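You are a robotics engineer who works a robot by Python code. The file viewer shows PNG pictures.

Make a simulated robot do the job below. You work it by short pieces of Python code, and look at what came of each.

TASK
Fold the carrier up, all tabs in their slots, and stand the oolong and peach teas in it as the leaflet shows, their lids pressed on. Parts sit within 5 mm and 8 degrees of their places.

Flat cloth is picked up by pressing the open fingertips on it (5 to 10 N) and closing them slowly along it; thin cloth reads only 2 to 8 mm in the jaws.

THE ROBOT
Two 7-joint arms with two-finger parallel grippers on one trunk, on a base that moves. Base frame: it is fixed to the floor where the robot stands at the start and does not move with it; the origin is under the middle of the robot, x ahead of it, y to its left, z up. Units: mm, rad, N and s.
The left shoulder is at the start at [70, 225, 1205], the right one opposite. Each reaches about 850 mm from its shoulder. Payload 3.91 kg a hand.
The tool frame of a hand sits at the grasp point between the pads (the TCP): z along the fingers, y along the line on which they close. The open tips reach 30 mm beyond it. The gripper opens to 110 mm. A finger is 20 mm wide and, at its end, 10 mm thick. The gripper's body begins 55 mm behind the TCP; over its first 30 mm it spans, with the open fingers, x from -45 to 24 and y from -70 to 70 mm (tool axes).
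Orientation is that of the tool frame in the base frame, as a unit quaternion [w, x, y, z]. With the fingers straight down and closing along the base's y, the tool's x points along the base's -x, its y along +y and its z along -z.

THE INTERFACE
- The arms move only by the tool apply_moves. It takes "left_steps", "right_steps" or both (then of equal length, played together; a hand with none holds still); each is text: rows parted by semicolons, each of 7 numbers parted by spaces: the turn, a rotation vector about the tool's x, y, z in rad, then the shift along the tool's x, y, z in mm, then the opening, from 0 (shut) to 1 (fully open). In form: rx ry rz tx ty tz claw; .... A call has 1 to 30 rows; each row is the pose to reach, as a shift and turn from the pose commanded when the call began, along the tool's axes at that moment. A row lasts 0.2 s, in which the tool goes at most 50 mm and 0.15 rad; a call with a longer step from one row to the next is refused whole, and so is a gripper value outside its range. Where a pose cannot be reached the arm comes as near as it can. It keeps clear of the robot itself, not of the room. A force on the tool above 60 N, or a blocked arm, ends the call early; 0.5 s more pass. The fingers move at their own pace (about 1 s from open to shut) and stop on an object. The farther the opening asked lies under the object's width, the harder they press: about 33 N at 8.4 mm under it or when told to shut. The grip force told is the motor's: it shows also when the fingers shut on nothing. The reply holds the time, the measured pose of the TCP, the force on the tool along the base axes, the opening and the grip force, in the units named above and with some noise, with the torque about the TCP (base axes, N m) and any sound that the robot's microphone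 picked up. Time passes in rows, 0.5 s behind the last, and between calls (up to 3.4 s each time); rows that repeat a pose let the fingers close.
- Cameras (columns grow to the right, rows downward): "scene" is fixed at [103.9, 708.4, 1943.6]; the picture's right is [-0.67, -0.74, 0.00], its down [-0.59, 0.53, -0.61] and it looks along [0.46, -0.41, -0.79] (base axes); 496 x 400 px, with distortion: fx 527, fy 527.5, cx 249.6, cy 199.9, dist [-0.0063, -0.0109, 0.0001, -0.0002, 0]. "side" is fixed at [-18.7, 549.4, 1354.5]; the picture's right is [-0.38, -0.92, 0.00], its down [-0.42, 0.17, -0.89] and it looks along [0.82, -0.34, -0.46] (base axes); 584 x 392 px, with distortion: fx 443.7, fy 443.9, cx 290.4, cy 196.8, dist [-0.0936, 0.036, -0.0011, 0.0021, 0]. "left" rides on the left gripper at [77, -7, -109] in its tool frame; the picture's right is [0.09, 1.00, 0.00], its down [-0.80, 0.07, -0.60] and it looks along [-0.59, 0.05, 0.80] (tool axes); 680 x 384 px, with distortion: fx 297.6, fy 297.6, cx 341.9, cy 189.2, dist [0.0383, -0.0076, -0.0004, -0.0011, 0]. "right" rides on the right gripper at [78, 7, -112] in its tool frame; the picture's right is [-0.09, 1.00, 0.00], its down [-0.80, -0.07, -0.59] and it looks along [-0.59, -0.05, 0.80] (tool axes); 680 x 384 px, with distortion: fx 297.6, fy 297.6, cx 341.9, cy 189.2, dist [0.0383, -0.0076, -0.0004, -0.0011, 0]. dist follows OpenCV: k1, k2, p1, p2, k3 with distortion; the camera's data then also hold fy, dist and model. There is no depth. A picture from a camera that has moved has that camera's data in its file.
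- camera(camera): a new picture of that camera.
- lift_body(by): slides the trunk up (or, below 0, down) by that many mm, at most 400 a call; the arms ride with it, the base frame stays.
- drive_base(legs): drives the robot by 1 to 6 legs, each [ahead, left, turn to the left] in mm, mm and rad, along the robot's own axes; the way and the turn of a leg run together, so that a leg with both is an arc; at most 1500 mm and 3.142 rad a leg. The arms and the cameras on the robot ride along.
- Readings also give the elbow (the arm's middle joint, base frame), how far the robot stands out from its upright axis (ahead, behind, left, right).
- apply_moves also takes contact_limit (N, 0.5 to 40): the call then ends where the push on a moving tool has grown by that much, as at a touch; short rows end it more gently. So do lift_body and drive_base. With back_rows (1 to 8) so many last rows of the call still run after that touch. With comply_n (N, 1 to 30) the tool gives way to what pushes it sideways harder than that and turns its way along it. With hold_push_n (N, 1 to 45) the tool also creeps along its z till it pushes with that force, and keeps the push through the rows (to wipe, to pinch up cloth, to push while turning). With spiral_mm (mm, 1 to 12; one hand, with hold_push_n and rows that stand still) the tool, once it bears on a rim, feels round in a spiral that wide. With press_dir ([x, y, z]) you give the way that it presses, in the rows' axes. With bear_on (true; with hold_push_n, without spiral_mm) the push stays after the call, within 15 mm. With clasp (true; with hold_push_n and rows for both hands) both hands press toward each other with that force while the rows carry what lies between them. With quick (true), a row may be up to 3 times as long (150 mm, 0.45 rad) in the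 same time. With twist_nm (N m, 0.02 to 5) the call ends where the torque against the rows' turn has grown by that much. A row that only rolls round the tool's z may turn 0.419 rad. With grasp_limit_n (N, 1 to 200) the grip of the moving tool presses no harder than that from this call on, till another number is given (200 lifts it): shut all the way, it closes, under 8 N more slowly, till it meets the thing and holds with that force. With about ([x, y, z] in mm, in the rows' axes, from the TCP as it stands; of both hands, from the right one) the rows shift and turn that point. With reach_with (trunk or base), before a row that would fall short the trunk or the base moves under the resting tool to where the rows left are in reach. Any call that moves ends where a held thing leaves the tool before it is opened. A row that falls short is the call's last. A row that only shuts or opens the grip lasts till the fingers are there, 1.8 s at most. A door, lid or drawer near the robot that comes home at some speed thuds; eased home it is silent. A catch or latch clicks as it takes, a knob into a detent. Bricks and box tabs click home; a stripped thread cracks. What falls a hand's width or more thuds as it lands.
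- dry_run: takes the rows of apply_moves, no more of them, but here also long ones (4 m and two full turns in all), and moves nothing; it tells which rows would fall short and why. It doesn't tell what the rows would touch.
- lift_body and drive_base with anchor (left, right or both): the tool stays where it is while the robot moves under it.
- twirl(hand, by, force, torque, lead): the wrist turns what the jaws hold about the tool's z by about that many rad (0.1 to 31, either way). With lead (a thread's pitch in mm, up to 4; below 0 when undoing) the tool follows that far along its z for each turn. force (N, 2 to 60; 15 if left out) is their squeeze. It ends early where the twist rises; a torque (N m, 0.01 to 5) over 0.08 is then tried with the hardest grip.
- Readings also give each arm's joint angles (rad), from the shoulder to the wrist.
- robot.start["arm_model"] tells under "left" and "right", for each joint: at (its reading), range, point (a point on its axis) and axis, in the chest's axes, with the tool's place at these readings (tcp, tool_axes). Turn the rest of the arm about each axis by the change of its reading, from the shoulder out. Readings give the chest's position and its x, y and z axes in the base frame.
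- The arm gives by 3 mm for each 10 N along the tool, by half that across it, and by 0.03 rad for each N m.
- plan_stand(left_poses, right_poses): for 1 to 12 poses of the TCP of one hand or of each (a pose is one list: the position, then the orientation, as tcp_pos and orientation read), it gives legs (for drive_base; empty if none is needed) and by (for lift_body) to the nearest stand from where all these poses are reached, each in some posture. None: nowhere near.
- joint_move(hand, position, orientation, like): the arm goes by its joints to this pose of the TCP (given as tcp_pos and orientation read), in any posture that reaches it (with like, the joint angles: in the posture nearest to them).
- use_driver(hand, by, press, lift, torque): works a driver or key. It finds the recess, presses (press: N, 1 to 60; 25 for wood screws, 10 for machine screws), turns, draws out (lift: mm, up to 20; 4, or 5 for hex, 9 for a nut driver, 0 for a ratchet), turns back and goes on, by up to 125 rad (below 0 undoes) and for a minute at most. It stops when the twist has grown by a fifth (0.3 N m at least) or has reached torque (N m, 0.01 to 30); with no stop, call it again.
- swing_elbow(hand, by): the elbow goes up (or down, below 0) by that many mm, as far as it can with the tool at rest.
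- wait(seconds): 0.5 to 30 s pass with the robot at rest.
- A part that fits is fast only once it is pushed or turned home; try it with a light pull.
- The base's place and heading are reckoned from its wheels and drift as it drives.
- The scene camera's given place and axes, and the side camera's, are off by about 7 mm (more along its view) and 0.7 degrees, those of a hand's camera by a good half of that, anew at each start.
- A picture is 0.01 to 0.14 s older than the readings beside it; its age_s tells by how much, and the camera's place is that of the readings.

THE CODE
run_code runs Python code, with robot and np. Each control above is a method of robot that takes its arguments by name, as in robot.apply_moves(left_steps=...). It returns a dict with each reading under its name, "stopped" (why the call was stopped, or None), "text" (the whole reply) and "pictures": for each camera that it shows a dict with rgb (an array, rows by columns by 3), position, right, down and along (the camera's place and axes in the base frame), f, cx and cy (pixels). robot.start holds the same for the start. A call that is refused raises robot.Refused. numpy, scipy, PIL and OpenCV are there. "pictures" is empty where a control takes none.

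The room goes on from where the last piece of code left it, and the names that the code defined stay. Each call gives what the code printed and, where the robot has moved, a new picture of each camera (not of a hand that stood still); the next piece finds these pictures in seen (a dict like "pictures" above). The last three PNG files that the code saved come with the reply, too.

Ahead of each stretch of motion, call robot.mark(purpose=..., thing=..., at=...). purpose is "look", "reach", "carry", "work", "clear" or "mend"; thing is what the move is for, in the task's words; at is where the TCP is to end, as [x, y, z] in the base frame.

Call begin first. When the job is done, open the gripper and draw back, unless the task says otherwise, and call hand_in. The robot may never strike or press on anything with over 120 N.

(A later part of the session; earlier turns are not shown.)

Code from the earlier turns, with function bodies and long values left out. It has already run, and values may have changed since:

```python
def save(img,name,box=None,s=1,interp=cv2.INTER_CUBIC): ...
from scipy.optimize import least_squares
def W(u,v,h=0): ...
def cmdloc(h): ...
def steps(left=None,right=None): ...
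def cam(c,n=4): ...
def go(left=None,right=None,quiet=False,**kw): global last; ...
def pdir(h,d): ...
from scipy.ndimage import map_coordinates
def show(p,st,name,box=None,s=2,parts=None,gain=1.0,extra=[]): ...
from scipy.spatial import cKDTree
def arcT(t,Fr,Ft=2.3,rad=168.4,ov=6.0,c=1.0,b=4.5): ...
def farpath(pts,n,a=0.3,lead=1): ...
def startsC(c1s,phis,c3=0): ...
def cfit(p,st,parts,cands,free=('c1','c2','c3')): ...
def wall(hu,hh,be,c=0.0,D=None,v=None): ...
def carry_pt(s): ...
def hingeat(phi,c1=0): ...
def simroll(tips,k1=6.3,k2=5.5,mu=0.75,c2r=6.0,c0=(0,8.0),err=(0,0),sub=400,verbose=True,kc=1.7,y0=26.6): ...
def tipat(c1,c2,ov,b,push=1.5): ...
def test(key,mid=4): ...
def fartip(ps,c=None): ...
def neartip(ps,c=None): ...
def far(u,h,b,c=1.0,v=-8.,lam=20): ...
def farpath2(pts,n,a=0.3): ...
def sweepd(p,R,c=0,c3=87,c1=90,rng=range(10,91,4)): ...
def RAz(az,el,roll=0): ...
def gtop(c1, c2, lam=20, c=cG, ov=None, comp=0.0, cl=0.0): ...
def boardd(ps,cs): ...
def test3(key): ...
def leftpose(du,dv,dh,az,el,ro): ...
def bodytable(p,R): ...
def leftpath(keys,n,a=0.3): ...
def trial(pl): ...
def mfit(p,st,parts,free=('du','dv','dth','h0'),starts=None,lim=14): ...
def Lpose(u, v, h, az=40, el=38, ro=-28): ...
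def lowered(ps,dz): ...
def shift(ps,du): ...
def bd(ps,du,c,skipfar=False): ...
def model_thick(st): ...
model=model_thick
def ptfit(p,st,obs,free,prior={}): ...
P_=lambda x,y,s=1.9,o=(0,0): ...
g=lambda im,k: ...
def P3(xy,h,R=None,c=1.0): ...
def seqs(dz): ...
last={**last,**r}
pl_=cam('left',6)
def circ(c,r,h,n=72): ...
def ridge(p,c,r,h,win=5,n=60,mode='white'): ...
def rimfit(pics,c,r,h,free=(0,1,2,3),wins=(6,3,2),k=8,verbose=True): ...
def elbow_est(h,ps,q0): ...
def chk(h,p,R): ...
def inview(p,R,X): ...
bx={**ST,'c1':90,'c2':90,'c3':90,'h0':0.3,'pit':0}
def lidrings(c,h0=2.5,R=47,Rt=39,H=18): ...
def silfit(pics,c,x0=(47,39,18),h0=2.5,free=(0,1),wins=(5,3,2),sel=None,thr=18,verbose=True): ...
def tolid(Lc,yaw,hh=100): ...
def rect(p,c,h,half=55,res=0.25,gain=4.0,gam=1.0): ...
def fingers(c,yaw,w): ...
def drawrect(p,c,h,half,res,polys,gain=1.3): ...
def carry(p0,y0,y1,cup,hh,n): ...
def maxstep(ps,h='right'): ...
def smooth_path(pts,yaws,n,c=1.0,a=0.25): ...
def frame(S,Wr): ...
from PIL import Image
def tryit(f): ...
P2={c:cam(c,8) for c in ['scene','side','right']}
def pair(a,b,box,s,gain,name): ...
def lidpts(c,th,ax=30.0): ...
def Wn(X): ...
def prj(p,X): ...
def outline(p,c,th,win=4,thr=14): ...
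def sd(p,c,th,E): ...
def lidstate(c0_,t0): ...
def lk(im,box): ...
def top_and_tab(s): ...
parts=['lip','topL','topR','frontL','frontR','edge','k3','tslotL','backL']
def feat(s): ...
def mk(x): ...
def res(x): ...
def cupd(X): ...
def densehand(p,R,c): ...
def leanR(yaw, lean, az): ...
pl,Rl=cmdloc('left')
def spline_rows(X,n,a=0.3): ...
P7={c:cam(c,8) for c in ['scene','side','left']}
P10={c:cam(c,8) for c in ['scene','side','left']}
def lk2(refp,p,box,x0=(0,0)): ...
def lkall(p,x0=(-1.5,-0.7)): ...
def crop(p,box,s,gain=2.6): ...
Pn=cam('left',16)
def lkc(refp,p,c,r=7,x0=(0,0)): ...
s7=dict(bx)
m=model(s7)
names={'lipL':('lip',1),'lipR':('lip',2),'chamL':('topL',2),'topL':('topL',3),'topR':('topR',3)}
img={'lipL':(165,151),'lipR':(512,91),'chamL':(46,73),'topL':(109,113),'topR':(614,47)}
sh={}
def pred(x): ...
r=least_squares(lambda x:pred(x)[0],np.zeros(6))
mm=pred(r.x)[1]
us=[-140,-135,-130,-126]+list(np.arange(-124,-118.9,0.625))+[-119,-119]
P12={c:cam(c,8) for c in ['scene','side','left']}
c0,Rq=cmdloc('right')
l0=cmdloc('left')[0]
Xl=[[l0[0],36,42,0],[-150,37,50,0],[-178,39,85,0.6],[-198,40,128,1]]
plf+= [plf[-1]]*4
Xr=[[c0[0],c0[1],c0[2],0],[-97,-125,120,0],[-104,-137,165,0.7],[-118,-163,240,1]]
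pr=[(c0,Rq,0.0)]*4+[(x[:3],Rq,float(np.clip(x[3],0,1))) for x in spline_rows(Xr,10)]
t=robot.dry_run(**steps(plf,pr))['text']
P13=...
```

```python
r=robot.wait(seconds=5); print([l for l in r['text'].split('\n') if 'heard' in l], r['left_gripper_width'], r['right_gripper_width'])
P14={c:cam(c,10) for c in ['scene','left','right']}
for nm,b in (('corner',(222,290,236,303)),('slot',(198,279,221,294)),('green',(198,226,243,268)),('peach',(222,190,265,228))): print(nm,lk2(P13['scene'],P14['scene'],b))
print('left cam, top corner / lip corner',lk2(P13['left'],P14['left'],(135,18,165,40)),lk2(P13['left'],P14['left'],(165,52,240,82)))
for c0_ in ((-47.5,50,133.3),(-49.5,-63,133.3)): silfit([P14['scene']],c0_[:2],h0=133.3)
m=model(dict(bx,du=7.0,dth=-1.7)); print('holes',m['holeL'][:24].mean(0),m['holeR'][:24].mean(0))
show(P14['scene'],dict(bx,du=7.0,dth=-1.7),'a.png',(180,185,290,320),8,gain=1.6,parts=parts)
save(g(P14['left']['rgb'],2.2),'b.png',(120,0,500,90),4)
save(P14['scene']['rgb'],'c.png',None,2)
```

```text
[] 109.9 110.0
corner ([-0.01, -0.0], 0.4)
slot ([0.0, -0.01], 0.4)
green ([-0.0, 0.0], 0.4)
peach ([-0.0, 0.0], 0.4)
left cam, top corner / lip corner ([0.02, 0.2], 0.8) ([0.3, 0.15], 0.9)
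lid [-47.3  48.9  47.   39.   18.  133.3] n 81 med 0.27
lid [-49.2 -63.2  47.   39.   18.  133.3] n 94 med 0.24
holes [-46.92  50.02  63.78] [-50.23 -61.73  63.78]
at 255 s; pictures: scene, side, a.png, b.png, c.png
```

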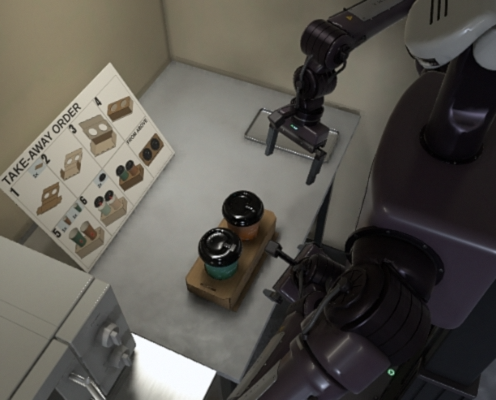

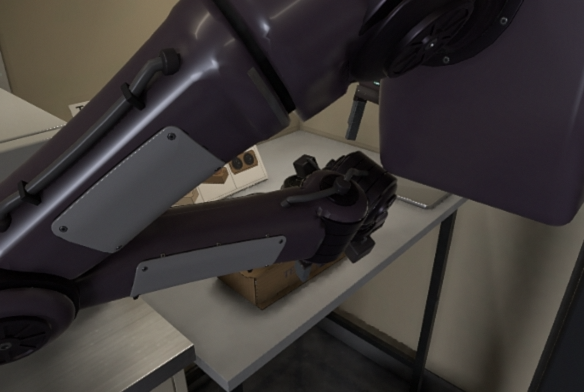

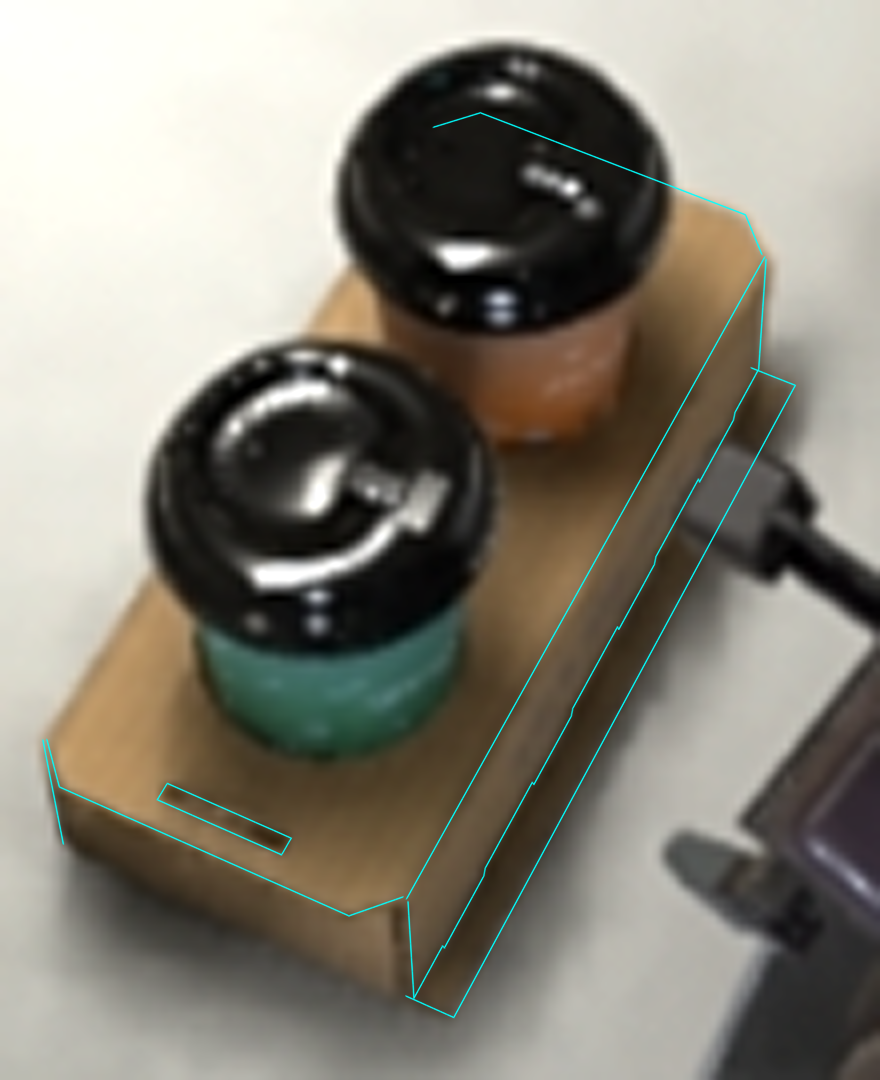

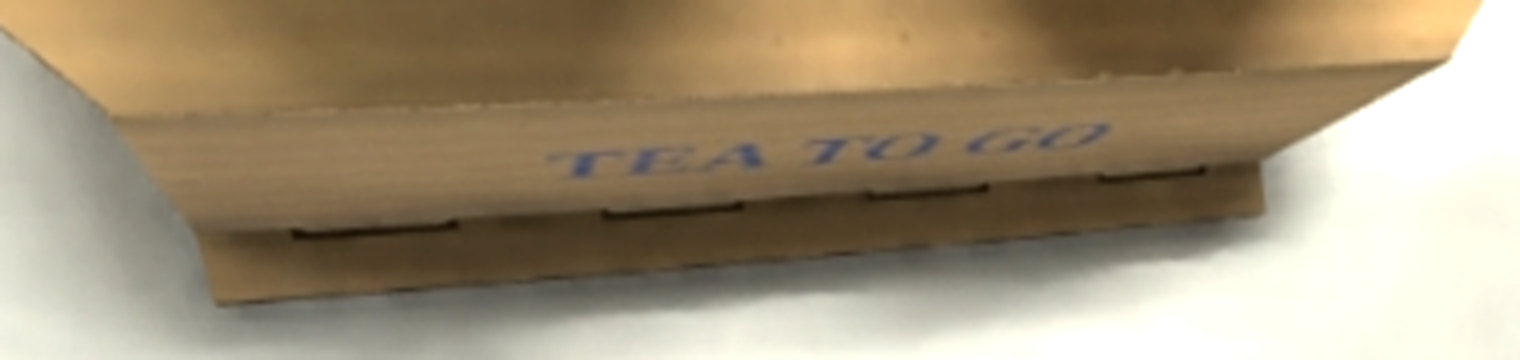

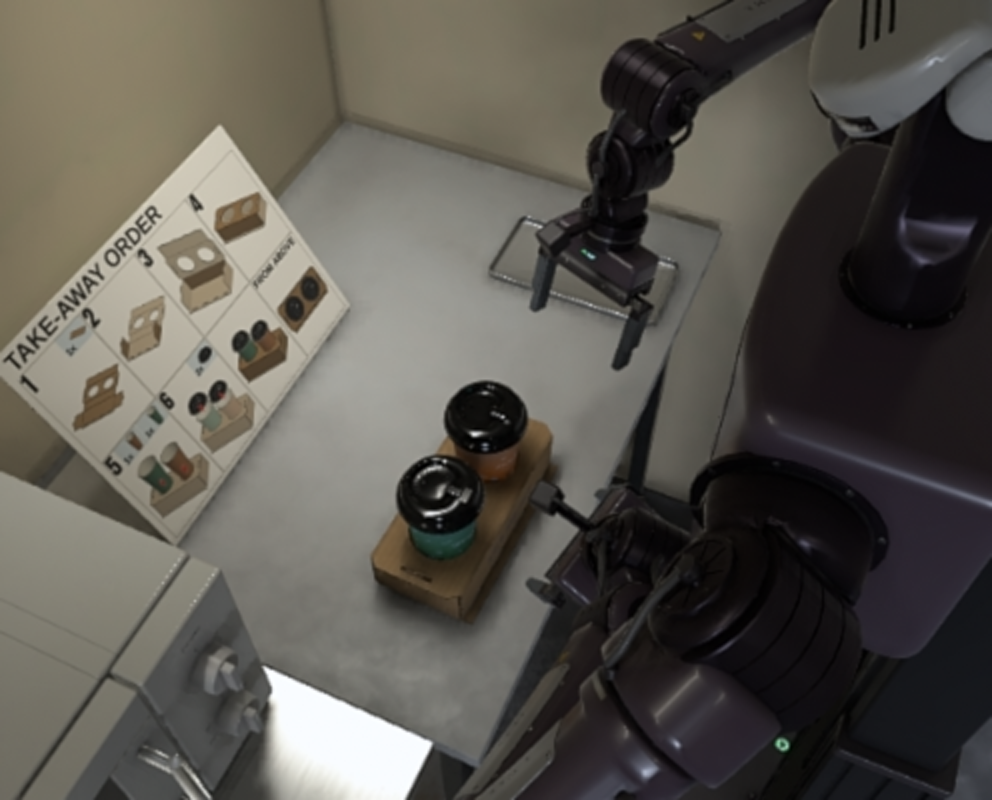

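Request:
hand_in()

```text
Handed in.
```

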